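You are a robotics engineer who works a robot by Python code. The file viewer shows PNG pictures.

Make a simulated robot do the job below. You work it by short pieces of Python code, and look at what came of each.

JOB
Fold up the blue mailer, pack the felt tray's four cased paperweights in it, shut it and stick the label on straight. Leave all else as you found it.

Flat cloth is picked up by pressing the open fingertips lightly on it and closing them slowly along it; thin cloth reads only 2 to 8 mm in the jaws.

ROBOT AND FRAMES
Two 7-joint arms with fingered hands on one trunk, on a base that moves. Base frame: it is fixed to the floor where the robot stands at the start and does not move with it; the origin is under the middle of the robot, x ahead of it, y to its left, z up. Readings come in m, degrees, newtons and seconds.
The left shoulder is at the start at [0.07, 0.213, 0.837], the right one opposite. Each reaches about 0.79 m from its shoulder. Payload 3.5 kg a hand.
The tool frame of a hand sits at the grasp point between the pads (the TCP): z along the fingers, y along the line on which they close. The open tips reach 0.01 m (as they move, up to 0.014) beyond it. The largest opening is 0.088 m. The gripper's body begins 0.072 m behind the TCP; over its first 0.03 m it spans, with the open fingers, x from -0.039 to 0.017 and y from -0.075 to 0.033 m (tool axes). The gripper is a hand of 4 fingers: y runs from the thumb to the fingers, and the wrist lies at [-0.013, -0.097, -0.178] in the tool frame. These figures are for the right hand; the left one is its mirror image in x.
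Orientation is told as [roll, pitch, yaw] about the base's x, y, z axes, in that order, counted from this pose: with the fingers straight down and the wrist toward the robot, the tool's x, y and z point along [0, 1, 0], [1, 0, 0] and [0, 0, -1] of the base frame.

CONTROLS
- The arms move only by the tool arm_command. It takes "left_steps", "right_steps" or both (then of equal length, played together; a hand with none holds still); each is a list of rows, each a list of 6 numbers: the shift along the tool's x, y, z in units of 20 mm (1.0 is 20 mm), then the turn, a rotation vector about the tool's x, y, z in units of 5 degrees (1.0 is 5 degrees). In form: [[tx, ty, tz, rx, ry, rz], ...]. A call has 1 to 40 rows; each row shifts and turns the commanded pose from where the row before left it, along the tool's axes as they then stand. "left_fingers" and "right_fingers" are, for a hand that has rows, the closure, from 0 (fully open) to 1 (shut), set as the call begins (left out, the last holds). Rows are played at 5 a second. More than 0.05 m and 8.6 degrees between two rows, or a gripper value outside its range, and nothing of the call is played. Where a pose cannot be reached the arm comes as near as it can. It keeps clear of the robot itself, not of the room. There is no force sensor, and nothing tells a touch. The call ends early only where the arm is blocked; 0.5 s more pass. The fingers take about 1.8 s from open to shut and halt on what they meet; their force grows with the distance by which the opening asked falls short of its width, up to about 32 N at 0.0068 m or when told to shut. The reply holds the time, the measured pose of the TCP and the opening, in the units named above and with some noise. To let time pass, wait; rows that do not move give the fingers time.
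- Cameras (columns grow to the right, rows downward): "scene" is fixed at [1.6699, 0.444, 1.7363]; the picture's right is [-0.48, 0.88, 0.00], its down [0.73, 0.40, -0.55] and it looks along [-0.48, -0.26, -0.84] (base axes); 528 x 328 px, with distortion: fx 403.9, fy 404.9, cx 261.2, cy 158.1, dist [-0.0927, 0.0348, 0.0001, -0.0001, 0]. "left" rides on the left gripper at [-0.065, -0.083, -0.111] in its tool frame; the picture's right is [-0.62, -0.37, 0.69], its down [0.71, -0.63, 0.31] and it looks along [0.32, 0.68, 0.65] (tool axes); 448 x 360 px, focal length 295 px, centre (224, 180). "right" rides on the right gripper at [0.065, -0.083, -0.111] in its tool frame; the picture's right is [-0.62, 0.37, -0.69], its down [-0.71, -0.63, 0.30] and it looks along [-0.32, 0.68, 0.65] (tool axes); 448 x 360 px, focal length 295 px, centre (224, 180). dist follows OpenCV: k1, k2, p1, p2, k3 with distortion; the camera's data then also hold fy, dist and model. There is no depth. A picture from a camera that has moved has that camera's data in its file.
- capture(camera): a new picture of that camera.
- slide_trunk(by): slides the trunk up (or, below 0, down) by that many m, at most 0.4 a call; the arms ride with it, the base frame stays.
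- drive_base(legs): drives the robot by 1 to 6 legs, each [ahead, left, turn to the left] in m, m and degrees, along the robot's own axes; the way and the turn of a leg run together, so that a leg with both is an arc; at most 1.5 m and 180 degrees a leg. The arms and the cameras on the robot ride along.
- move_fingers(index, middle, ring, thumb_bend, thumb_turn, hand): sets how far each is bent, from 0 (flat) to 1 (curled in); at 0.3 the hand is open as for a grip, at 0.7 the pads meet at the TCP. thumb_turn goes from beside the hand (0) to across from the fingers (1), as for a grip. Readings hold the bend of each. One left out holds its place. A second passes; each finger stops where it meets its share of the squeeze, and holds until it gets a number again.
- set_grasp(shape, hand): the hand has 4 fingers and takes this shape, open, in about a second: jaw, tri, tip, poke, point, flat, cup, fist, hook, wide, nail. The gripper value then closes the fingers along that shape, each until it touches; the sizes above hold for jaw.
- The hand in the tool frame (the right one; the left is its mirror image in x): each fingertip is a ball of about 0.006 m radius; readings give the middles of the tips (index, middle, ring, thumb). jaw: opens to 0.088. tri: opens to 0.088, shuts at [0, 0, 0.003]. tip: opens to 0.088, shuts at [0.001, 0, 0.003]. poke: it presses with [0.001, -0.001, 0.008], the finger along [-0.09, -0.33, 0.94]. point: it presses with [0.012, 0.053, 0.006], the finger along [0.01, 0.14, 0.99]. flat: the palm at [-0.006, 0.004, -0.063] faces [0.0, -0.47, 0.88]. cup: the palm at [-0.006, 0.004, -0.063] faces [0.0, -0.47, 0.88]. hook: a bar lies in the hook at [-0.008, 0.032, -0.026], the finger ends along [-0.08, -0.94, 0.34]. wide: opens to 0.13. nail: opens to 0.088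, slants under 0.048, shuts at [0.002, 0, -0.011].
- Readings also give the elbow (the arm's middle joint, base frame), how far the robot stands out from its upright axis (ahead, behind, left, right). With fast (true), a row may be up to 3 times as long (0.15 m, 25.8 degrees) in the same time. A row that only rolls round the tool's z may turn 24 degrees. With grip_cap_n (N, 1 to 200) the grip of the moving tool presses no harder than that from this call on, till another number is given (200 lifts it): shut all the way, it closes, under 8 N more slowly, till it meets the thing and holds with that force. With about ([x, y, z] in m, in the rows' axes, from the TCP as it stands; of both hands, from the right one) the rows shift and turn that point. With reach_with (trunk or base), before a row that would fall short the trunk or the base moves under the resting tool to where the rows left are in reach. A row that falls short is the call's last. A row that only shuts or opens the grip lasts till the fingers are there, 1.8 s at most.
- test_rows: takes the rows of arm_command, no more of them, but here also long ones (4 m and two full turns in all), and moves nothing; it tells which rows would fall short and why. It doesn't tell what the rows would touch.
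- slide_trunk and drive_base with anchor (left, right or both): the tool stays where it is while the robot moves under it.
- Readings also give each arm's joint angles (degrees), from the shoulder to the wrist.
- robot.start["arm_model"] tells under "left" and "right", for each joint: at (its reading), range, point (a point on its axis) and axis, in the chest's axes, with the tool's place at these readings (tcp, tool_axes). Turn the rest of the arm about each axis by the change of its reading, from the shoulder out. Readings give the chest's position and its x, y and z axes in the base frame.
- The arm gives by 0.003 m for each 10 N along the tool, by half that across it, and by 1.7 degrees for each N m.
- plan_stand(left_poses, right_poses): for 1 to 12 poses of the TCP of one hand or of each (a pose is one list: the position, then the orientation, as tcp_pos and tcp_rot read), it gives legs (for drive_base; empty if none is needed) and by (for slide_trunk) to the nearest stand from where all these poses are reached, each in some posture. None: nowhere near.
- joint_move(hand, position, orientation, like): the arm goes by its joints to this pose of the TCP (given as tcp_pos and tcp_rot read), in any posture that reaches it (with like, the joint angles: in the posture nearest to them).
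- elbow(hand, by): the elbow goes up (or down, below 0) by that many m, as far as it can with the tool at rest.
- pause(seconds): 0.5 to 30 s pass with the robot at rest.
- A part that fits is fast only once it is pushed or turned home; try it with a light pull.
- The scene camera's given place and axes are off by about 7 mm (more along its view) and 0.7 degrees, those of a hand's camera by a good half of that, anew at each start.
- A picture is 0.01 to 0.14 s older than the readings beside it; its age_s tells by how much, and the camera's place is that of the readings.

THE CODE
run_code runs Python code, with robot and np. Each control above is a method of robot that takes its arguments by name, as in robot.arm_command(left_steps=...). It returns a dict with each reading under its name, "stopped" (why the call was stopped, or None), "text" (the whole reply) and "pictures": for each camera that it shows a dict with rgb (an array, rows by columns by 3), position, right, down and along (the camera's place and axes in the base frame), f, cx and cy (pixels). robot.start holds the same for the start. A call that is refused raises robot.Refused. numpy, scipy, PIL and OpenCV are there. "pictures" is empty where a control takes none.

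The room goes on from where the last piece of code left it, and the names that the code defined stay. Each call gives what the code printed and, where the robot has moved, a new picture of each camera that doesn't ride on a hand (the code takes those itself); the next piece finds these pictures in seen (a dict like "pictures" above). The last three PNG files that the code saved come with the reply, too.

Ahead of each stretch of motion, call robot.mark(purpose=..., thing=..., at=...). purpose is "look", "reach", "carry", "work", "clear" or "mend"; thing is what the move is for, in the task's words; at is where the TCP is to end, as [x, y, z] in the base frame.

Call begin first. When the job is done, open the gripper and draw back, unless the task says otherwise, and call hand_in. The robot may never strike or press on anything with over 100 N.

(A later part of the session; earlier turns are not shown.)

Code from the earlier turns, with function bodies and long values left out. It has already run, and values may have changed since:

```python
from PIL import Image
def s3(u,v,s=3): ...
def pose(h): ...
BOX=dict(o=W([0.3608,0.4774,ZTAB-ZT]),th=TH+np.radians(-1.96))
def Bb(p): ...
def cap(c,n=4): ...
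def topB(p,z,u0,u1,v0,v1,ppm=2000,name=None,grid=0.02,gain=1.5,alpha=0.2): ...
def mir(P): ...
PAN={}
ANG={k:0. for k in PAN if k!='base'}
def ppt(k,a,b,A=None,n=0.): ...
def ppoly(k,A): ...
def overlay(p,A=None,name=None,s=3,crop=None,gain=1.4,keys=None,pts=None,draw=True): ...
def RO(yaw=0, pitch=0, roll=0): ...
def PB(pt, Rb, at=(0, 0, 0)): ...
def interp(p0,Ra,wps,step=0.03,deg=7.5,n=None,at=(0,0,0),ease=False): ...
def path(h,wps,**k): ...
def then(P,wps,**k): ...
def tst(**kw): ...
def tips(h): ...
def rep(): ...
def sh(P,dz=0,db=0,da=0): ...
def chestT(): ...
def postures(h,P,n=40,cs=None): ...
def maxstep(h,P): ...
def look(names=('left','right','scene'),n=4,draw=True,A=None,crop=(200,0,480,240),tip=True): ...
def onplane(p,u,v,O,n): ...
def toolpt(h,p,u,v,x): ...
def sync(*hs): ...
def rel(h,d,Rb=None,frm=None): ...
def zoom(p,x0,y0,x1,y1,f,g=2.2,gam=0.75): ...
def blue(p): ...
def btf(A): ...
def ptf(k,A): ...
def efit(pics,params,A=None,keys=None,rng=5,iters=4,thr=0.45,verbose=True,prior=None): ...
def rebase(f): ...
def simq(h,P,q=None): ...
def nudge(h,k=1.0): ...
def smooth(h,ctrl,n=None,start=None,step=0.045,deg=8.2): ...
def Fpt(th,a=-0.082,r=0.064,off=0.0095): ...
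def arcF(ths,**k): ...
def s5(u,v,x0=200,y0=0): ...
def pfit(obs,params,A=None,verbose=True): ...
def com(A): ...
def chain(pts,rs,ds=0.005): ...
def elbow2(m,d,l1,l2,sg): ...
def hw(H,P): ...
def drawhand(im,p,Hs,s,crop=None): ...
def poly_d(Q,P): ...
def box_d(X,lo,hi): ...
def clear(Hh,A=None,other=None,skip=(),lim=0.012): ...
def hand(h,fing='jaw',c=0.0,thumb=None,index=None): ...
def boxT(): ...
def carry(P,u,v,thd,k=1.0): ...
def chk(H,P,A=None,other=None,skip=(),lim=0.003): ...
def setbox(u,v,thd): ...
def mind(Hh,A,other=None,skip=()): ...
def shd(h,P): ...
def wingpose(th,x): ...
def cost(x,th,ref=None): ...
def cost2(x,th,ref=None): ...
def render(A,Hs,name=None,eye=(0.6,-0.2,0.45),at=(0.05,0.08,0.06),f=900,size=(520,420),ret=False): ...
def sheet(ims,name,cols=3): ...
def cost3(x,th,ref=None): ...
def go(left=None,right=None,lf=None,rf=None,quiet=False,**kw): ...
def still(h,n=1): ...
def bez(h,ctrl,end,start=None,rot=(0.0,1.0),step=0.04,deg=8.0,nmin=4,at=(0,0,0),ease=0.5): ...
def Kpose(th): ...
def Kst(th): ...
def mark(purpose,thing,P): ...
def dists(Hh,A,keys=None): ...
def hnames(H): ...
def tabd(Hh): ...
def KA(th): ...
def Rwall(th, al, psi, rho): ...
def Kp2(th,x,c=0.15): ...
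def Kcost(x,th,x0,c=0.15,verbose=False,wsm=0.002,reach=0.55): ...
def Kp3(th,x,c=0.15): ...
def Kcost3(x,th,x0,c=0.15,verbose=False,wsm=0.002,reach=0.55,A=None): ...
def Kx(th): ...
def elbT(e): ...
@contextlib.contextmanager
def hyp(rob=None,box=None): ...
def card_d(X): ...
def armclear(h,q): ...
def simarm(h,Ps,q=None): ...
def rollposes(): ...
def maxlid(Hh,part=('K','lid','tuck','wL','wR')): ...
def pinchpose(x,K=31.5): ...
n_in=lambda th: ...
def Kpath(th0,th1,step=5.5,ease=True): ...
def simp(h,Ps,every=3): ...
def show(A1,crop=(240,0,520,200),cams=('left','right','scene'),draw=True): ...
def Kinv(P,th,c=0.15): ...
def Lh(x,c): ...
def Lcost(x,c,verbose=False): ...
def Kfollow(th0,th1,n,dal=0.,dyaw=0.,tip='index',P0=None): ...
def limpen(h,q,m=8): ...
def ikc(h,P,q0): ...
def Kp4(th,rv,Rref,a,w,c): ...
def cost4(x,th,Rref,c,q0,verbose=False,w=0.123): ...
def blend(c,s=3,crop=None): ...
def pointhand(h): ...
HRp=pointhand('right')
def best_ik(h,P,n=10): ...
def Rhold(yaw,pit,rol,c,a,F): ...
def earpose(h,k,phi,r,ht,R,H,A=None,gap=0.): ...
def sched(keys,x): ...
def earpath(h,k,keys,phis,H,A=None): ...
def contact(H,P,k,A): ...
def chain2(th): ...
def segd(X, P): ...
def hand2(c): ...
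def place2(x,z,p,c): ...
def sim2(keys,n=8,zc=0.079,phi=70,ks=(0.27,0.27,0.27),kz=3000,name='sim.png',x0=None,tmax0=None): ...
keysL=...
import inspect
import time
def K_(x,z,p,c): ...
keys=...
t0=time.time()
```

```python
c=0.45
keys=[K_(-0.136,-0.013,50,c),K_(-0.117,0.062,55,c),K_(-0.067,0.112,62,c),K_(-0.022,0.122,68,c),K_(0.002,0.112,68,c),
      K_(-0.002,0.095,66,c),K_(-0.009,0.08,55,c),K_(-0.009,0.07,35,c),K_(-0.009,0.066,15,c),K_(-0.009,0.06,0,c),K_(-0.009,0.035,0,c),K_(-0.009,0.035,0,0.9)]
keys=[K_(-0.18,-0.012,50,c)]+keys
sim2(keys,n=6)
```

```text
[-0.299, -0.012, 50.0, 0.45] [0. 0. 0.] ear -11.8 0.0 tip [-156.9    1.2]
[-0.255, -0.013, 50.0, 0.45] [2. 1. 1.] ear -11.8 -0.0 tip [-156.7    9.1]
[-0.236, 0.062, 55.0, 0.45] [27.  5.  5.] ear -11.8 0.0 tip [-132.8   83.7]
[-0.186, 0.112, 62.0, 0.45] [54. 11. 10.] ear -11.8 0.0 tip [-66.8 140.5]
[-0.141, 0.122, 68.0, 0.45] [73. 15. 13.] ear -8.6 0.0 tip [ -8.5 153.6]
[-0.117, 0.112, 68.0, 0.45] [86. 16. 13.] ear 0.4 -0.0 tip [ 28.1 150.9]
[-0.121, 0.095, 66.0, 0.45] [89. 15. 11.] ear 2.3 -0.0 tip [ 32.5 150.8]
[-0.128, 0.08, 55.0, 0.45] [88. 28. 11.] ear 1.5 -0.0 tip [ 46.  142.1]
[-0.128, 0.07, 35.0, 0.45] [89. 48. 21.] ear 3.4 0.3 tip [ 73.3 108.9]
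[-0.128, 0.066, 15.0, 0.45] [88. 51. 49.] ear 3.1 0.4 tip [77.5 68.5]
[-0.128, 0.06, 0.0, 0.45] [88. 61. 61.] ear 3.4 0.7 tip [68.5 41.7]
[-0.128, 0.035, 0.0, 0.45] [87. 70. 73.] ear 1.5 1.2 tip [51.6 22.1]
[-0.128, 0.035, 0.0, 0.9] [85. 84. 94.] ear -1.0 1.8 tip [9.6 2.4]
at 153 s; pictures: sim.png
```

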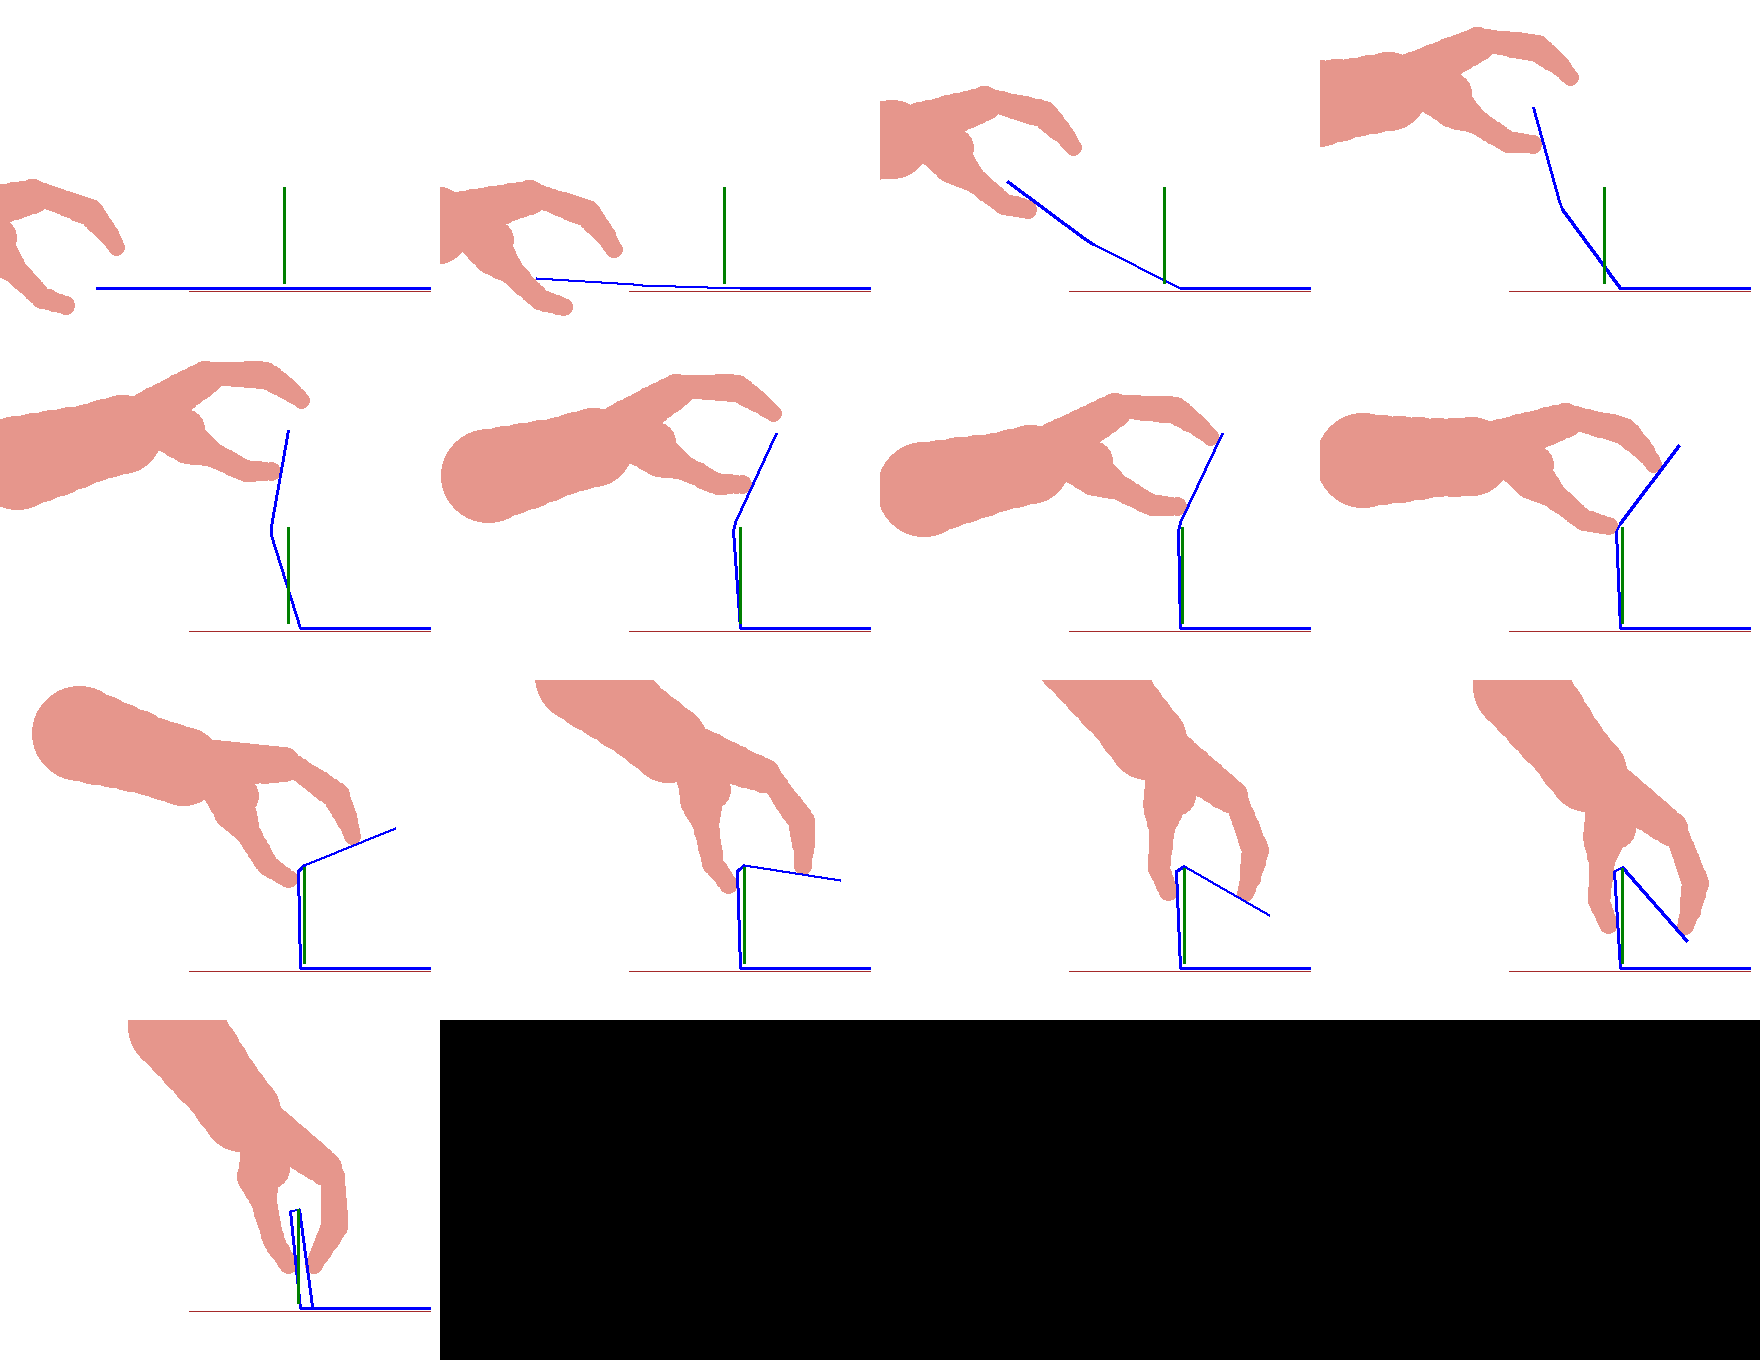

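```python
AM=robot.start['arm_model']['left']
print([ (j['range']) for j in (AM['joints'] if 'joints' in AM else AM)] if True else 0)
HL45=hand('left','jaw',0.45);TH45=HL45['thumb'][-1,:3];print(TH45)
def Lp(x,z,p,yaw=-90,b=-0.009,roll=0,at=None): return PB([x-0.1188,b,z],RO(yaw,p,roll),TH45 if at is None else at)
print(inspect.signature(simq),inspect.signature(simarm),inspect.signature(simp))
for yw in (-65,-75,-85):
    wp=[Lp(-0.178,-0.006,50,-66,-0.02),Lp(-0.160,-0.015,50,-66,-0.015),Lp(-0.136,-0.013,50,-66,-0.012),Lp(-0.130,0.025,52,-68),Lp(-0.117,0.062,57,(yw-68)/2),Lp(-0.095,0.092,63,yw),Lp(-0.067,0.112,68,yw),Lp(-0.022,0.122,75,yw),Lp(0.002,0.112,76,yw),
        Lp(-0.002,0.095,72,yw),Lp(-0.009,0.08,55,yw),Lp(-0.009,0.07,35,(yw-90)/2),Lp(-0.009,0.066,15,-90),Lp(-0.009,0.06,0,-90),Lp(-0.009,0.035,0,-90)]
    P=path('left',wp,step=0.02,deg=7)
    print(yw,len(P));tst(left=P)
```

```text
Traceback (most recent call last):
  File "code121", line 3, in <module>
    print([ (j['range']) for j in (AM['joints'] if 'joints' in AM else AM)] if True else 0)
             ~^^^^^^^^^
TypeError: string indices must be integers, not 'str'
at 153 s; pictures: none, as the robot has not moved
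```

```python
print({k:(v if k=='range' else '') for k,v in AM.items()})
HL45=hand('left','jaw',0.45);TH45=HL45['thumb'][-1,:3];print(TH45)
def Lp(x,z,p,yaw=-90,b=-0.009,roll=0,at=None): return PB([x-0.1188,b,z],RO(yaw,p,roll),TH45 if at is None else at)
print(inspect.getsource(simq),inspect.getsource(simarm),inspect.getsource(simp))
for yw in (-65,-75,-85):
    wp=[Lp(-0.178,-0.006,50,-66,-0.02),Lp(-0.160,-0.015,50,-66,-0.015),Lp(-0.136,-0.013,50,-66,-0.012),Lp(-0.130,0.025,52,-68),Lp(-0.117,0.062,57,(yw-68)/2),Lp(-0.095,0.092,63,yw),Lp(-0.067,0.112,68,yw),Lp(-0.022,0.122,75,yw),Lp(0.002,0.112,76,yw),
        Lp(-0.002,0.095,72,yw),Lp(-0.009,0.08,55,yw),Lp(-0.009,0.07,35,(yw-90)/2),Lp(-0.009,0.066,15,-90),Lp(-0.009,0.06,0,-90),Lp(-0.009,0.035,0,-90)]
    P=path('left',wp,step=0.02,deg=7)
    print(yw,len(P));tst(left=P)
```

```text
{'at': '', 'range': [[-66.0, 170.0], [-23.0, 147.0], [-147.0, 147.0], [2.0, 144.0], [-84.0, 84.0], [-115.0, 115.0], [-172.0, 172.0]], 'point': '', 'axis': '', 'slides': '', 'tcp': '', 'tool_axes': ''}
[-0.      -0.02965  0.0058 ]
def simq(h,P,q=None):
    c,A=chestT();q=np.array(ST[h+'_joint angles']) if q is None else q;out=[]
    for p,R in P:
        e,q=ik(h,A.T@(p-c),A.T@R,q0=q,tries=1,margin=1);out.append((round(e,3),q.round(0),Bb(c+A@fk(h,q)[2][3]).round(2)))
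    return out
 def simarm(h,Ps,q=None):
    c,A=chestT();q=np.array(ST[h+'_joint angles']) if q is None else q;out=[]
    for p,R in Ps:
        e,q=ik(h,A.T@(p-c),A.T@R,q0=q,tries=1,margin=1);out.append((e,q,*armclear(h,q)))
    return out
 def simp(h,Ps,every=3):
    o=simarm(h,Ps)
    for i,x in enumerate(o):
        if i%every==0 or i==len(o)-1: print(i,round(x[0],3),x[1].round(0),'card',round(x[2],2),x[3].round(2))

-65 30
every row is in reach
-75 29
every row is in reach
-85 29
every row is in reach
at 153 s; pictures: scene
```

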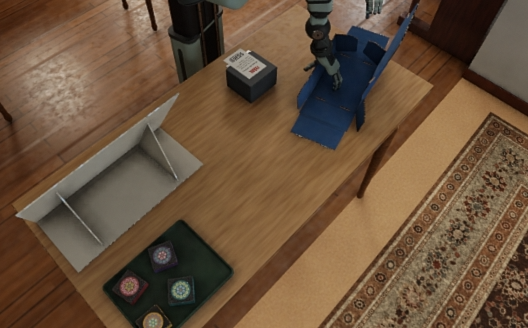

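```python
yw=-80
wp1=[Lp(-0.178,-0.004,50,-68,-0.02),Lp(-0.168,-0.014,50,-68,-0.016),Lp(-0.140,-0.014,50,-69,-0.012),Lp(-0.134,-0.002,50,-69,-0.011),Lp(-0.130,0.025,52,-70),Lp(-0.117,0.062,57,-74),Lp(-0.095,0.092,63,-78),Lp(-0.067,0.112,68,yw)]
P1=path('left',wp1,step=0.017,deg=6,ease=True);print(len(P1))
simp('left',P1)
print(chk(HL45,P1[:6],other=hw(HRp,pose('right')) if False else None))
if tst(left=P1):
    mark('work','left side wall of the blue mailer',P1)
    go(left=P1,lf=0.45)
    V=look(A={**ANG,'oL':54,'sL':11,'iL':10})
```

```text
18
Traceback (most recent call last):
  File "code123", line 5, in <module>
    simp('left',P1)
    ~~~~^^^^^^^^^^^
  File "code88", line 2, in simp
    o=simarm(h,Ps)
  File "code79", line 23, in simarm
    e,q=ik(h,A.T@(p-c),A.T@R,q0=q,tries=1,margin=1);out.append((e,q,*armclear(h,q)))
        ~~^^^^^^^^^^^^^^^^^^^^^^^^^^^^^^^^^^^^^^^^^
  File "code8", line 17, in ik
    m=AM[h];rg=np.array(m['range']);lo=rg[:,0]+margin;hi=rg[:,1]-margin;best=None;rs=np.random.RandomState(seed)
      ~~^^^
KeyError: 'left'
at 153 s; pictures: none, as the robot has not moved
```

```python
AM=robot.start['arm_model']
simp('left',P1)
print(chk(HL45,P1[:6]))
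if tst(left=P1):
    mark('work','left side wall of the blue mailer',P1)
    go(left=P1,lf=0.45)
    V=look(A={**ANG,'oL':54,'sL':11,'iL':10})
```

```text
0 0.0 [ 42.  63.  69.  54. -82. -61. -70.] card 0.61 [-0.14  0.03  0.28]
3 0.0 [ 23.  53. 105.  41. -71. -80. -74.] card 0.61 [-0.11  0.02  0.23]
6 0.0 [ 28.  50.  93.  39. -77. -73. -71.] card 0.61 [-0.1   0.04  0.22]
9 0.0 [ 42.  57.  68.  52. -83. -59. -70.] card 0.61 [-0.13  0.05  0.26]
12 0.0 [ 42.  59.  77.  58. -83. -66. -66.] card 0.61 [-0.13  0.05  0.27]
15 0.0 [ 40.  58.  85.  62. -83. -70. -63.] card 0.61 [-0.13  0.05  0.26]
17 0.0 [ 41.  57.  85.  66. -83. -68. -64.] card 0.61 [-0.13  0.05  0.26]
{}
every row is in reach
left tcp [-0.1813 -0.0073  0.1418] err mm [-1.2  0.7  0.1] deg [ 0.1  0.  -0.3] gap 0.0484 bend [0.48, 0.48, 0.48, 0.47, 1.0] 
   tips [[-166.1, -10.1, 167.9], [-169.5, 3.3, 168.3], [-173.4, 18.2, 171.0], [-190.0, -9.0, 112.7]] q [34.9, 59.9, 95.6, 70.6, -68.5, -73.2, -74.8] elbow [-0.4  -0.24  0.27]
right tcp [ 0.0445 -0.0751  0.0354] err mm [ 0.8 -0.8  2.9] deg [ 3.  -0.1  0.2] gap 0.0938 bend [0.2, 0.15, 0.2, 0.33, 1.0] 
   tips [[32.5, -18.3, 16.0], [48.8, -10.3, 10.4], [64.2, -14.5, 14.8], [62.2, -116.2, 51.1]] q [113.0, -11.7, 37.2, 113.3, 29.8, 13.3, 20.5] elbow [ 0.19 -0.09  0.5 ]
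t 156.8 chest z 1.1866
at 157 s; pictures: scene, left.png, right.png, scene.png
```

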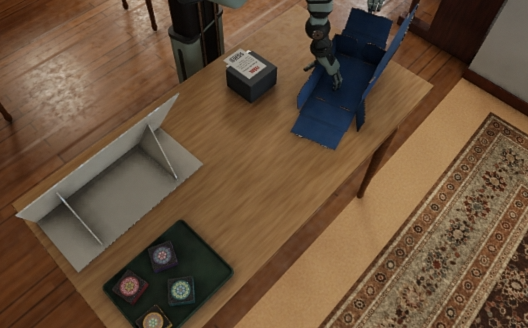

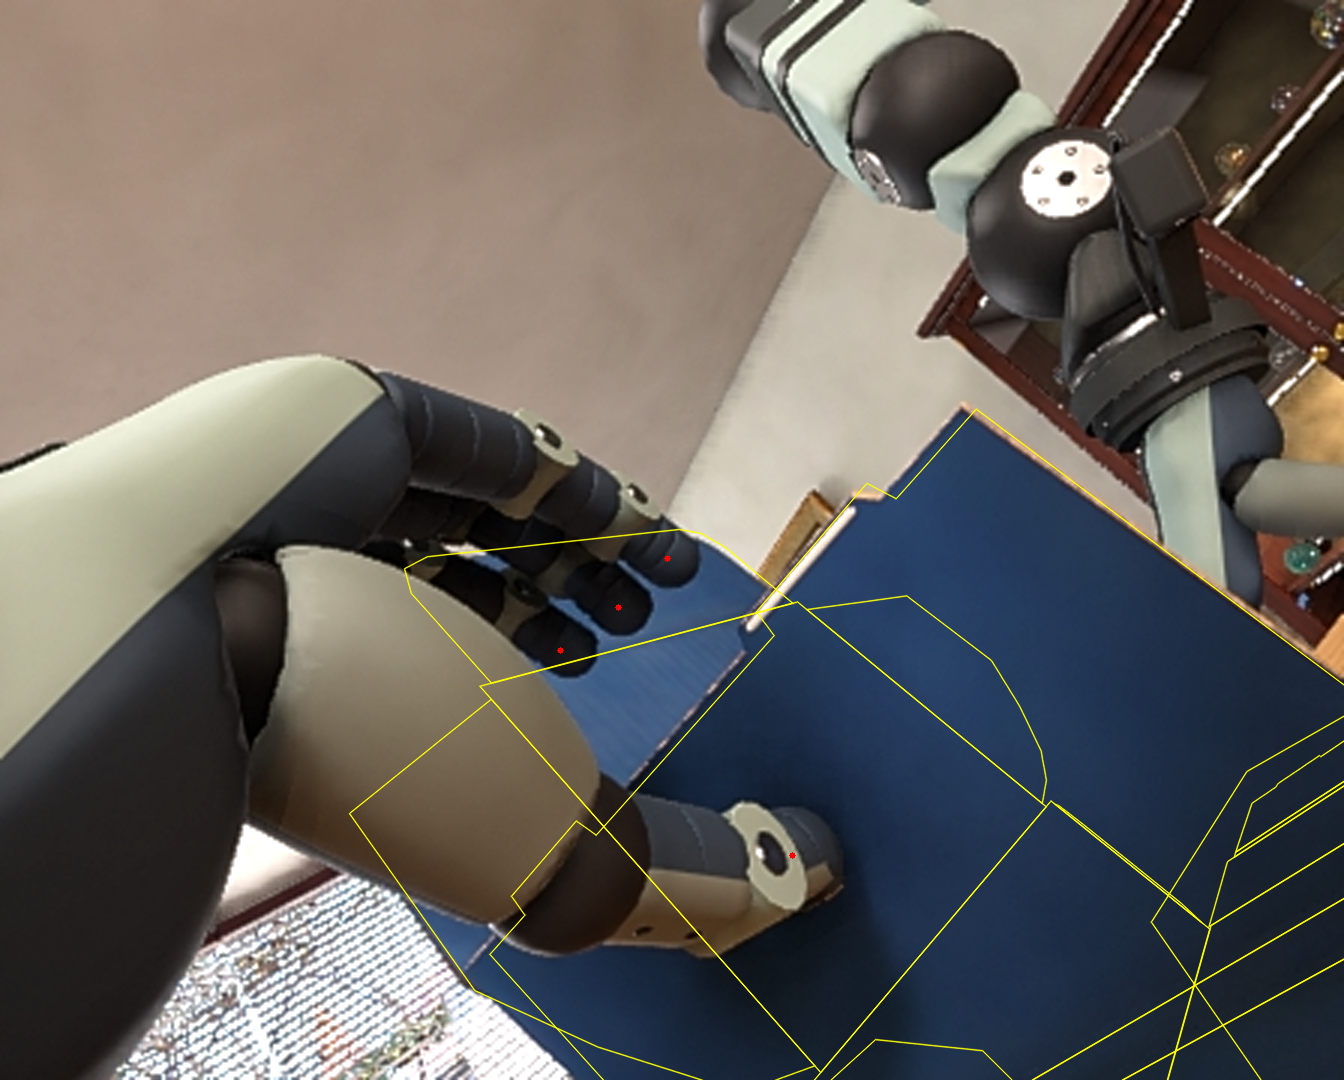

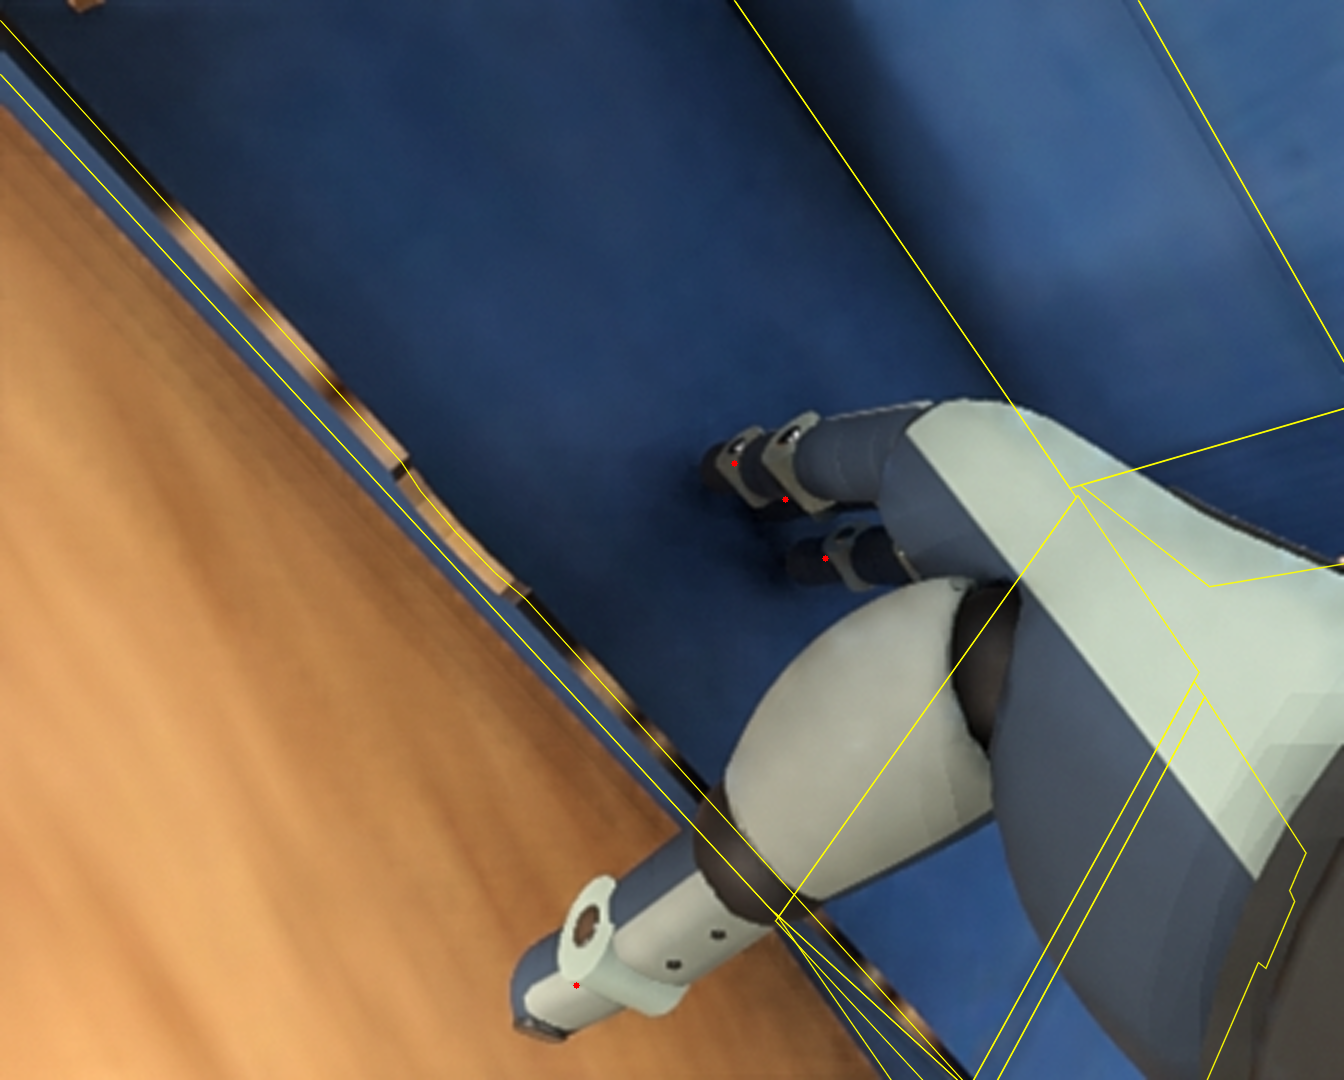

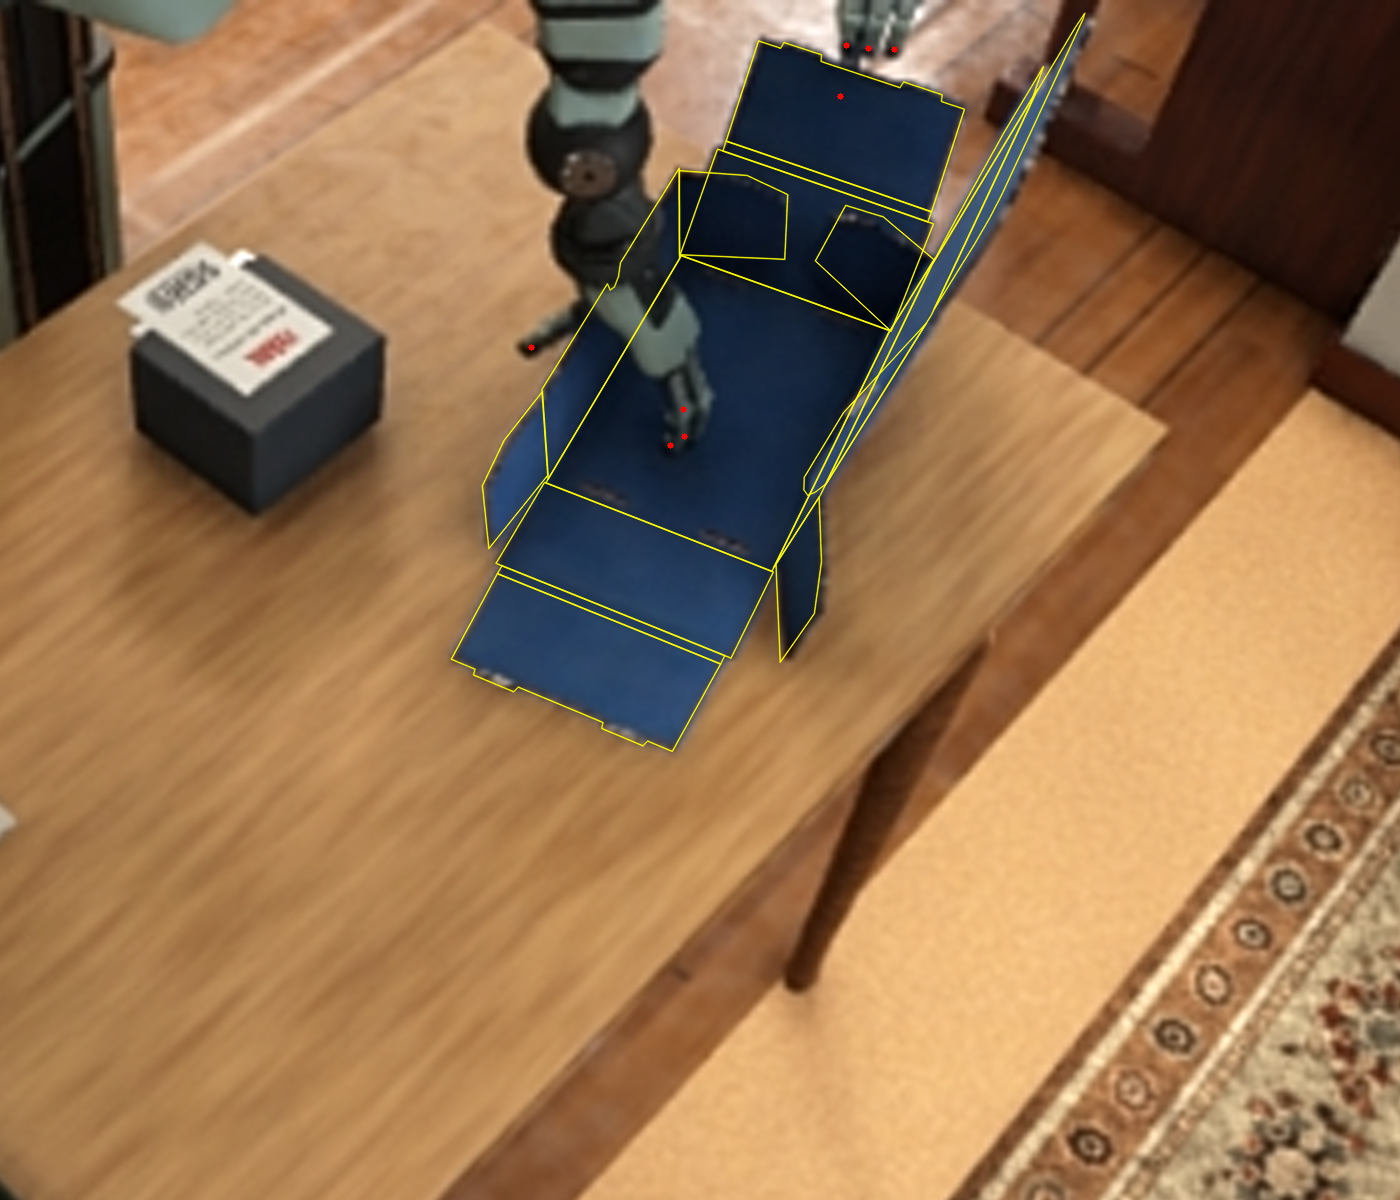

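```python
wp2=[Lp(-0.045,0.119,72,-81),Lp(-0.022,0.121,75,-82),Lp(0.001,0.112,77,-83)]
P2=path('left',wp2,step=0.011,deg=6,ease=True);print(len(P2))
if tst(left=P2):
    mark('work','left side wall of the blue mailer',P2)
    go(left=P2)
    V=look(A={**ANG,'oL':86,'sL':16,'iL':13,'eFL':88,'eBL':88})
```

```text
8
every row is in reach
left tcp [-0.1179 -0.0098  0.1429] err mm [-1.1 -0.9  0.7] deg [ 0.2 -0.3 -0.2] gap 0.0487 bend [0.48, 0.48, 0.48, 0.5, 0.99] 
   tips [[-107.2, -13.9, 171.0], [-109.9, -0.3, 171.2], [-113.5, 14.6, 173.7], [-122.6, -10.1, 111.4]] q [32.1, 49.8, 98.9, 69.8, -70.6, -73.2, -74.6] elbow [-0.37 -0.23  0.23]
right tcp [ 0.0445 -0.0751  0.0354] err mm [ 0.8 -0.8  2.9] deg [ 3.  -0.1  0.2] gap 0.0938 bend [0.2, 0.15, 0.2, 0.33, 1.0] 
   tips [[32.5, -18.3, 16.0], [48.8, -10.3, 10.4], [64.2, -14.5, 14.8], [62.2, -116.2, 51.1]] q [113.0, -11.7, 37.2, 113.2, 29.8, 13.3, 20.5] elbow [ 0.19 -0.09  0.5 ]
t 158.9 chest z 1.1866
at 159 s; pictures: scene, left.png, right.png, scene.png
```

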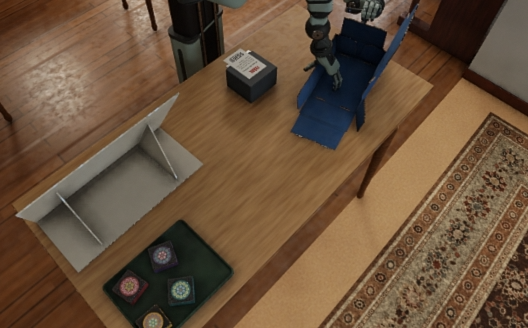

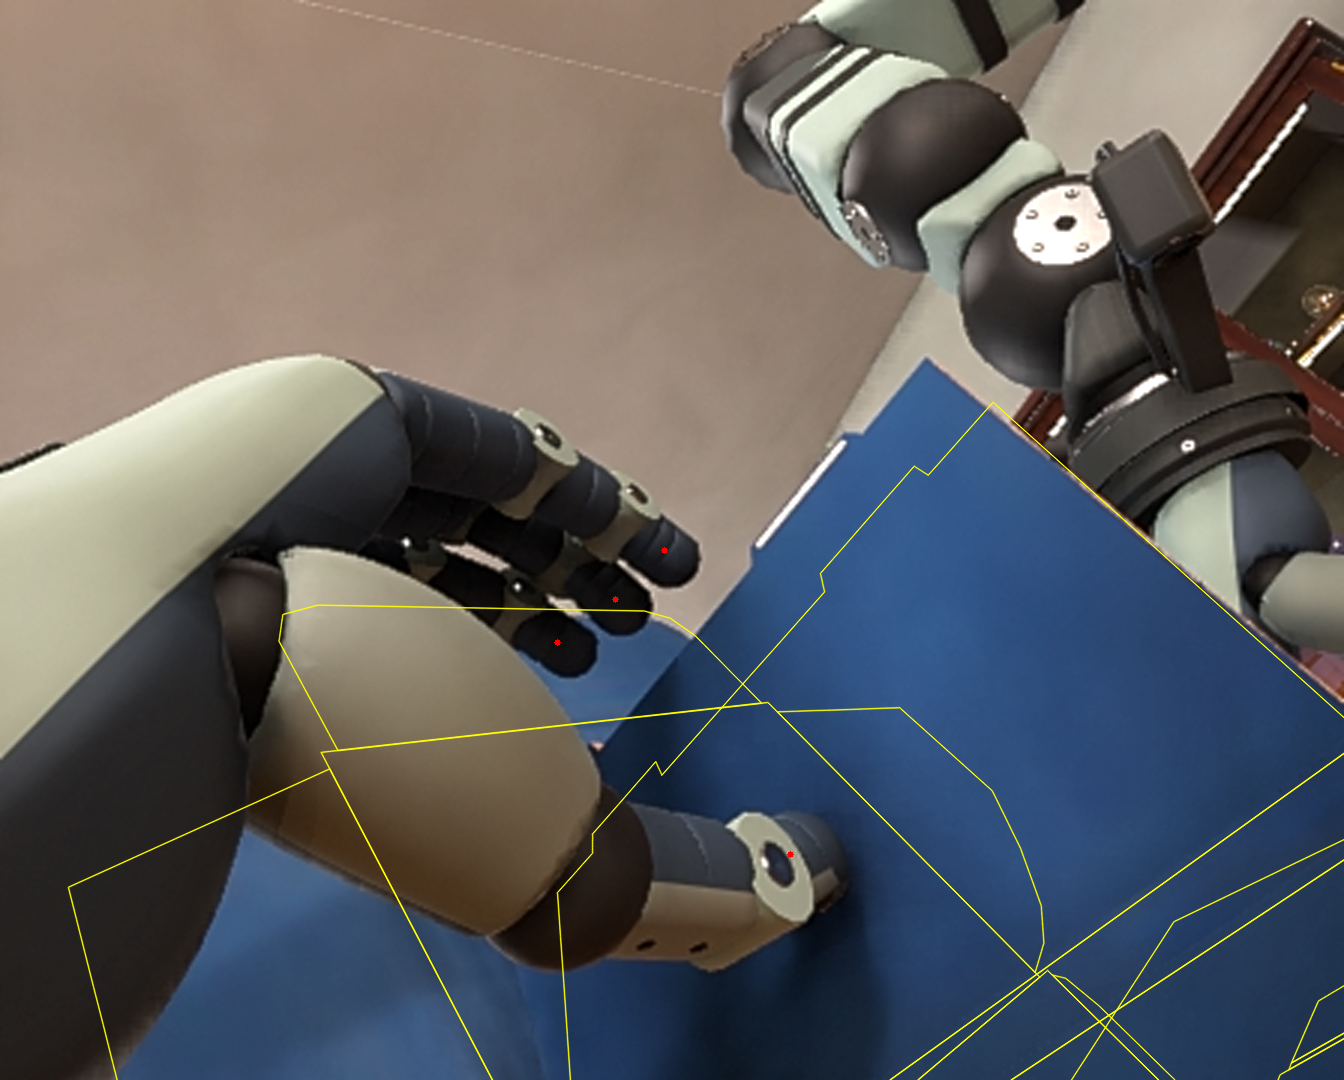

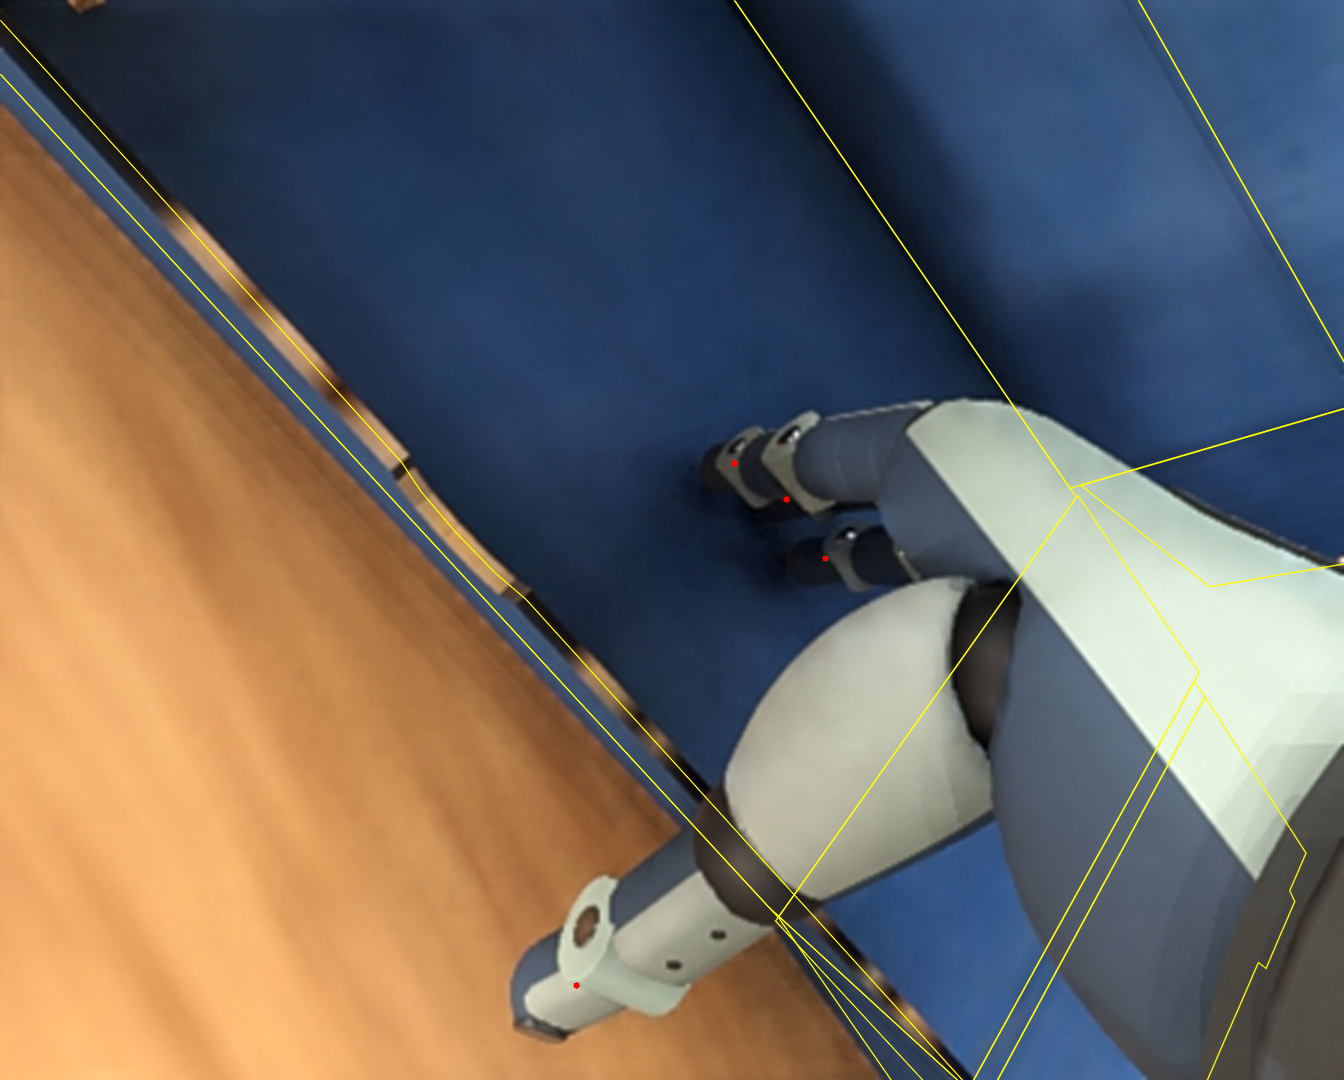

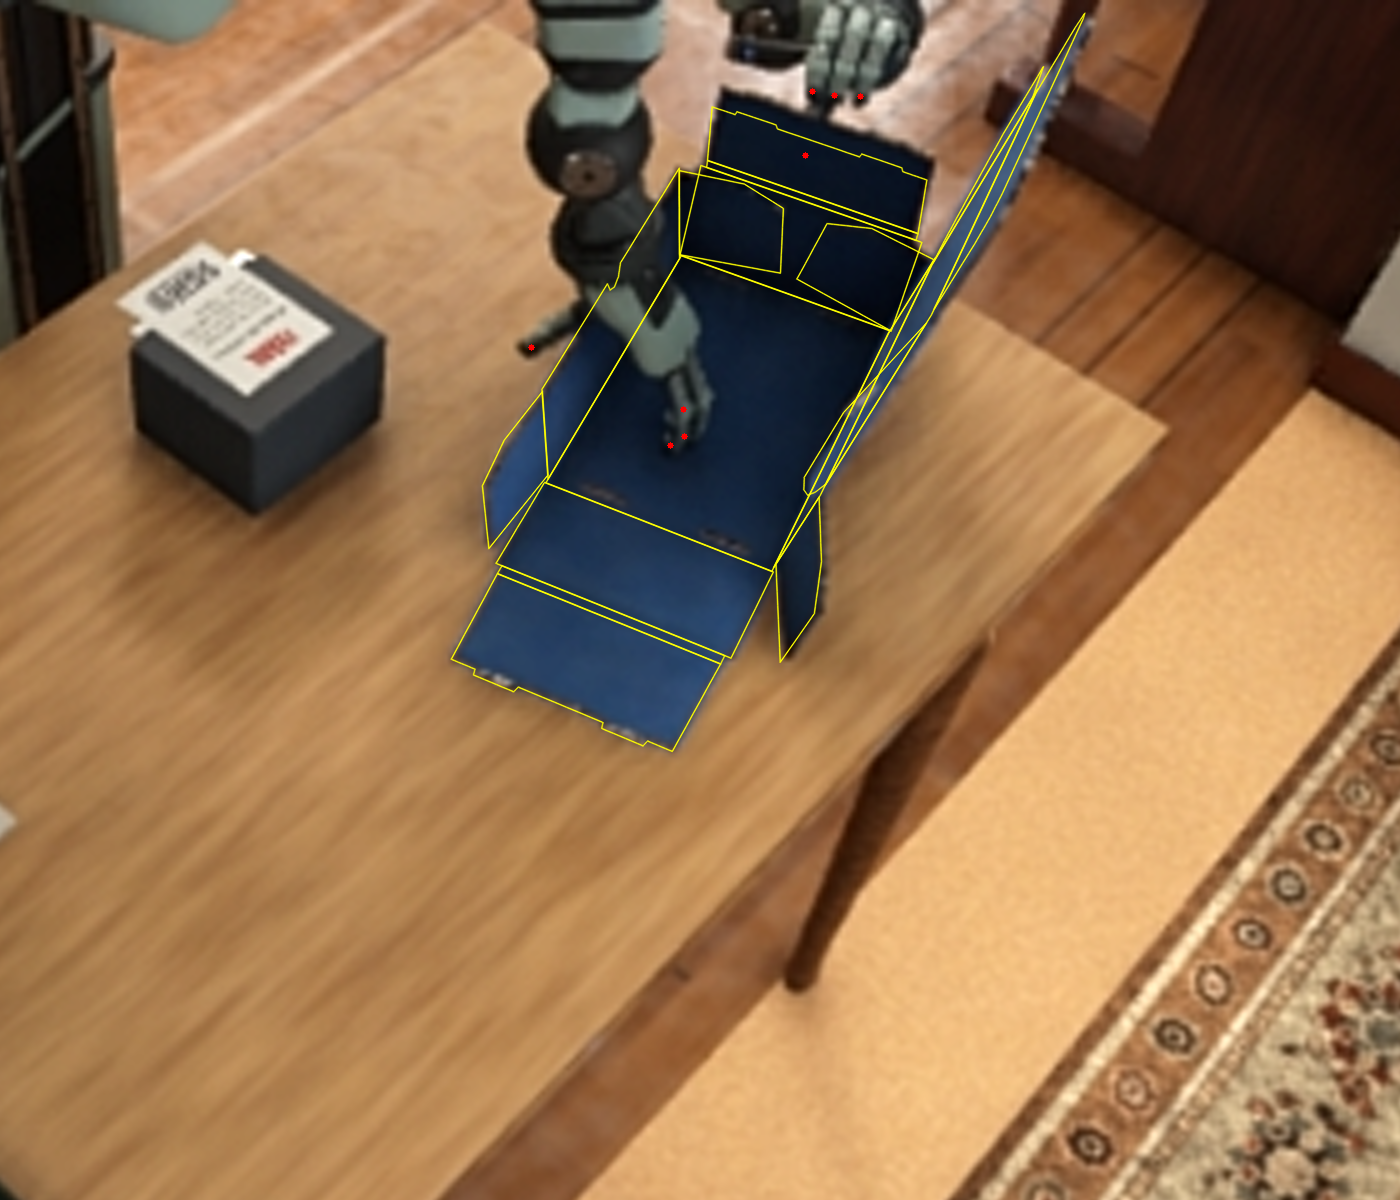

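```python
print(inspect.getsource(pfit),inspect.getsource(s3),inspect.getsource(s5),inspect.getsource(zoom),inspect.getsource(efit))
im=V['scene']['rgb'][0:90,320:410].astype(float)
im=(255*(im/255)**0.5).astype(np.uint8)
Image.fromarray(im).resize((1080,1080),Image.BICUBIC).save('z.png')
```

```text
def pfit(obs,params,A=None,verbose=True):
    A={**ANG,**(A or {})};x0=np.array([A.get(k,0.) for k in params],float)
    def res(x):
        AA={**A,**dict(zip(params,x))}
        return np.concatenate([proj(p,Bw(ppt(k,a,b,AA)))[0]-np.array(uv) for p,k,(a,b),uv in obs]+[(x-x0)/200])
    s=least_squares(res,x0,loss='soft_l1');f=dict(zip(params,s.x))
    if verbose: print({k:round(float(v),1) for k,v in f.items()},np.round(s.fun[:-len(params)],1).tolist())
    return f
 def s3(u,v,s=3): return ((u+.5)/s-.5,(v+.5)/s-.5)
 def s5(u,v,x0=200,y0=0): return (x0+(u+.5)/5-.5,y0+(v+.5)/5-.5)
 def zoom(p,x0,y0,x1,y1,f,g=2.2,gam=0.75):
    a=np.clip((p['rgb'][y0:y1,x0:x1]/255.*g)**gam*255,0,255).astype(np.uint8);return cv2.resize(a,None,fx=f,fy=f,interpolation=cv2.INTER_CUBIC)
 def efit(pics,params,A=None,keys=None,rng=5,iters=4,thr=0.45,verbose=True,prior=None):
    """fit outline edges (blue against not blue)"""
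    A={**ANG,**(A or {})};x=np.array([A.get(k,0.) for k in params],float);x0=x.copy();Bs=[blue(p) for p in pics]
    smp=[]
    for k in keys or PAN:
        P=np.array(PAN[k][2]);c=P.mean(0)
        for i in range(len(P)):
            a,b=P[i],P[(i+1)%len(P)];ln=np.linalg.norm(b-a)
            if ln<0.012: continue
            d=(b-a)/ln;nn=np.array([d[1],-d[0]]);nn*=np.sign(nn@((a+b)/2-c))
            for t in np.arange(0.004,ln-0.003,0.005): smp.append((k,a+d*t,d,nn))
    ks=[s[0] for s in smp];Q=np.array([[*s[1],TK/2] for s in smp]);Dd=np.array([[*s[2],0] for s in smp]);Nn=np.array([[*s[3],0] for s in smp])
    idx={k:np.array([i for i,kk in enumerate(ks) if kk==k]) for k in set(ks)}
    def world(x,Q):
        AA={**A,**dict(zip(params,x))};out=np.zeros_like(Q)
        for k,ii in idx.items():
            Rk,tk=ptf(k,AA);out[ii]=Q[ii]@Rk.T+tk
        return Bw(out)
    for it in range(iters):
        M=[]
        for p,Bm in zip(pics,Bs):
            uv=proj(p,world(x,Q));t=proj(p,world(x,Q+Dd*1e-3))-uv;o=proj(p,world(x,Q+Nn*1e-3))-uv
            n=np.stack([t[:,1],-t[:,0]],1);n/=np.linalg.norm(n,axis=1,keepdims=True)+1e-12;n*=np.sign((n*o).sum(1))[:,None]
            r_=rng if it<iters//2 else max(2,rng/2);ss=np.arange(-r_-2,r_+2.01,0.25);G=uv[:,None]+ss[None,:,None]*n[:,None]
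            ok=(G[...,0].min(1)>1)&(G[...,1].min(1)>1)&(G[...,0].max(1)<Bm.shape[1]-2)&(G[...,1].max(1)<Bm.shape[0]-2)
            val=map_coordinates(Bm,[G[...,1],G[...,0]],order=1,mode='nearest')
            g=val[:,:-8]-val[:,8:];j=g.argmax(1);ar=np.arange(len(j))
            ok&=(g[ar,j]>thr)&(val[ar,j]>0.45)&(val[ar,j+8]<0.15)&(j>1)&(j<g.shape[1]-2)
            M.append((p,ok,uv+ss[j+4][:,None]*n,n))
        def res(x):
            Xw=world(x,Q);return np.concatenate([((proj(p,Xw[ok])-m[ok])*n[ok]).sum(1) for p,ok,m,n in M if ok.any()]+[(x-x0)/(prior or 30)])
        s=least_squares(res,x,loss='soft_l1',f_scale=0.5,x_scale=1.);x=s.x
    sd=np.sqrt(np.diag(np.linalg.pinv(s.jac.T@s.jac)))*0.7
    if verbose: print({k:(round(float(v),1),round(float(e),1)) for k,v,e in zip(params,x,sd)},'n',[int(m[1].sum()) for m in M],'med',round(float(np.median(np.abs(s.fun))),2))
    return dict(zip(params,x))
at 159 s; pictures: z.png
```

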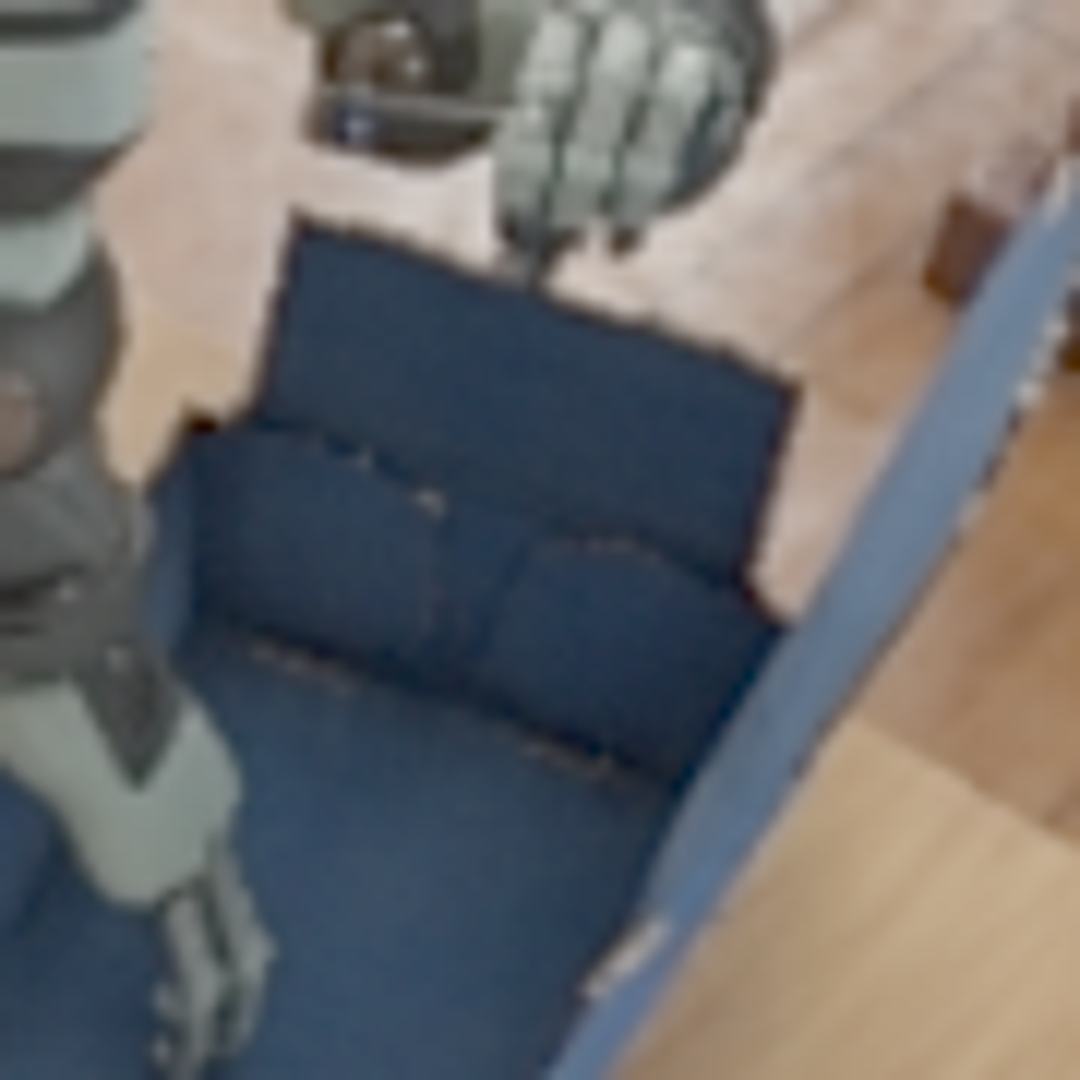

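```python
obs=[(V['scene'],'iL',(-0.2727,-0.0705),s5(724,92)),(V['scene'],'iL',(-0.2727,0.0705),s5(933,163)),(V['left'],'iL',(-0.2727,-0.0705),s3(928,360)),(V['left'],'iL',(-0.277,-0.028),s3(753,548)),(V['left'],'iL',(-0.277,-0.054),s3(846,436))]
f=pfit(obs,['oL','sL','iL'],{'oL':86,'sL':10,'iL':10})
A1={**ANG,**f};print(ppt('iL',-0.2727,0,A1),ppt('iL',-0.2005,0,A1))
f2=pfit(obs,['oL','sL','iL','db','da'] ,{'oL':86,'sL':10,'iL':10}) if False else None
print(clear(hw(HL45,pose('left')),A1,lim=0.03))
for ks in ((0.27,0.27,0.27),(0.27,0.4,0.4)):
    keys=[K_(-0.067,0.112,68,c),K_(-0.022,0.121,75,c),K_(-0.003,0.112,77,c),K_(-0.002,0.10,77,c),K_(-0.004,0.088,72,c),K_(-0.009,0.078,58,c),K_(-0.009,0.07,42,c)]
    sim2(keys,n=5,ks=ks,x0=[54,11,10],phi=76)
```

```text
{'oL': 85.3, 'sL': 1.3, 'iL': 17.3} [-0.5, -1.1, 0.6, -0.9, 0.5, 1.0, -0.5, 0.1, 0.2, -1.3]
[-0.10781567  0.          0.15274684] [-0.12528     0.          0.08269088]
{'thumb-oL': 27.8, 'thumb-sL': 20.8, 'index-iL': 11.5, 'middle-iL': 11.2, 'ring-iL': 11.9, 'thumb-iL': -6.8}
[-0.186, 0.112, 68.0, 0.45] [54. 11.  9.] ear -7.3 0.0 tip [-67.  140.6]
[-0.141, 0.121, 75.0, 0.45] [74. 14. 12.] ear -7.3 -0.0 tip [ -8.7 154.1]
[-0.122, 0.112, 77.0, 0.45] [85. 14. 11.] ear -0.7 0.0 tip [ 20.1 153. ]
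[-0.121, 0.1, 77.0, 0.45] [89. 11.  8.] ear 2.4 0.0 tip [ 22.9 154.5]
[-0.123, 0.088, 72.0, 0.45] [90. 11.  8.] ear 3.3 0.0 tip [ 26.8 153.8]
[-0.128, 0.078, 58.0, 0.45] [89. 19. 17.] ear 2.2 -0.0 tip [ 43.8 144.3]
[-0.128, 0.07, 42.0, 0.45] [89. 43. 18.] ear 3.2 0.2 tip [ 67.9 119.6]
[-0.186, 0.112, 68.0, 0.45] [57.  7.  6.] ear -7.3 -0.0 tip [-69.  140.9]
[-0.141, 0.121, 75.0, 0.45] [77.  9.  8.] ear -5.9 0.0 tip [-11.8 156. ]
[-0.122, 0.112, 77.0, 0.45] [87. 10.  8.] ear 1.0 -0.0 tip [ 15.9 155.6]
[-0.121, 0.1, 77.0, 0.45] [90.  8.  6.] ear 3.0 0.0 tip [ 19.9 155.7]
[-0.123, 0.088, 72.0, 0.45] [91. 10.  8.] ear 3.6 0.0 tip [ 26.7 153.9]
[-0.128, 0.078, 58.0, 0.45] [91. 16. 14.] ear 4.6 0.1 tip [ 43.4 146.5]
[-0.128, 0.07, 42.0, 0.45] [101.  18.  16.] ear 18.0 0.3 tip [ 70.3 134.1]
at 159 s; pictures: sim.png
```

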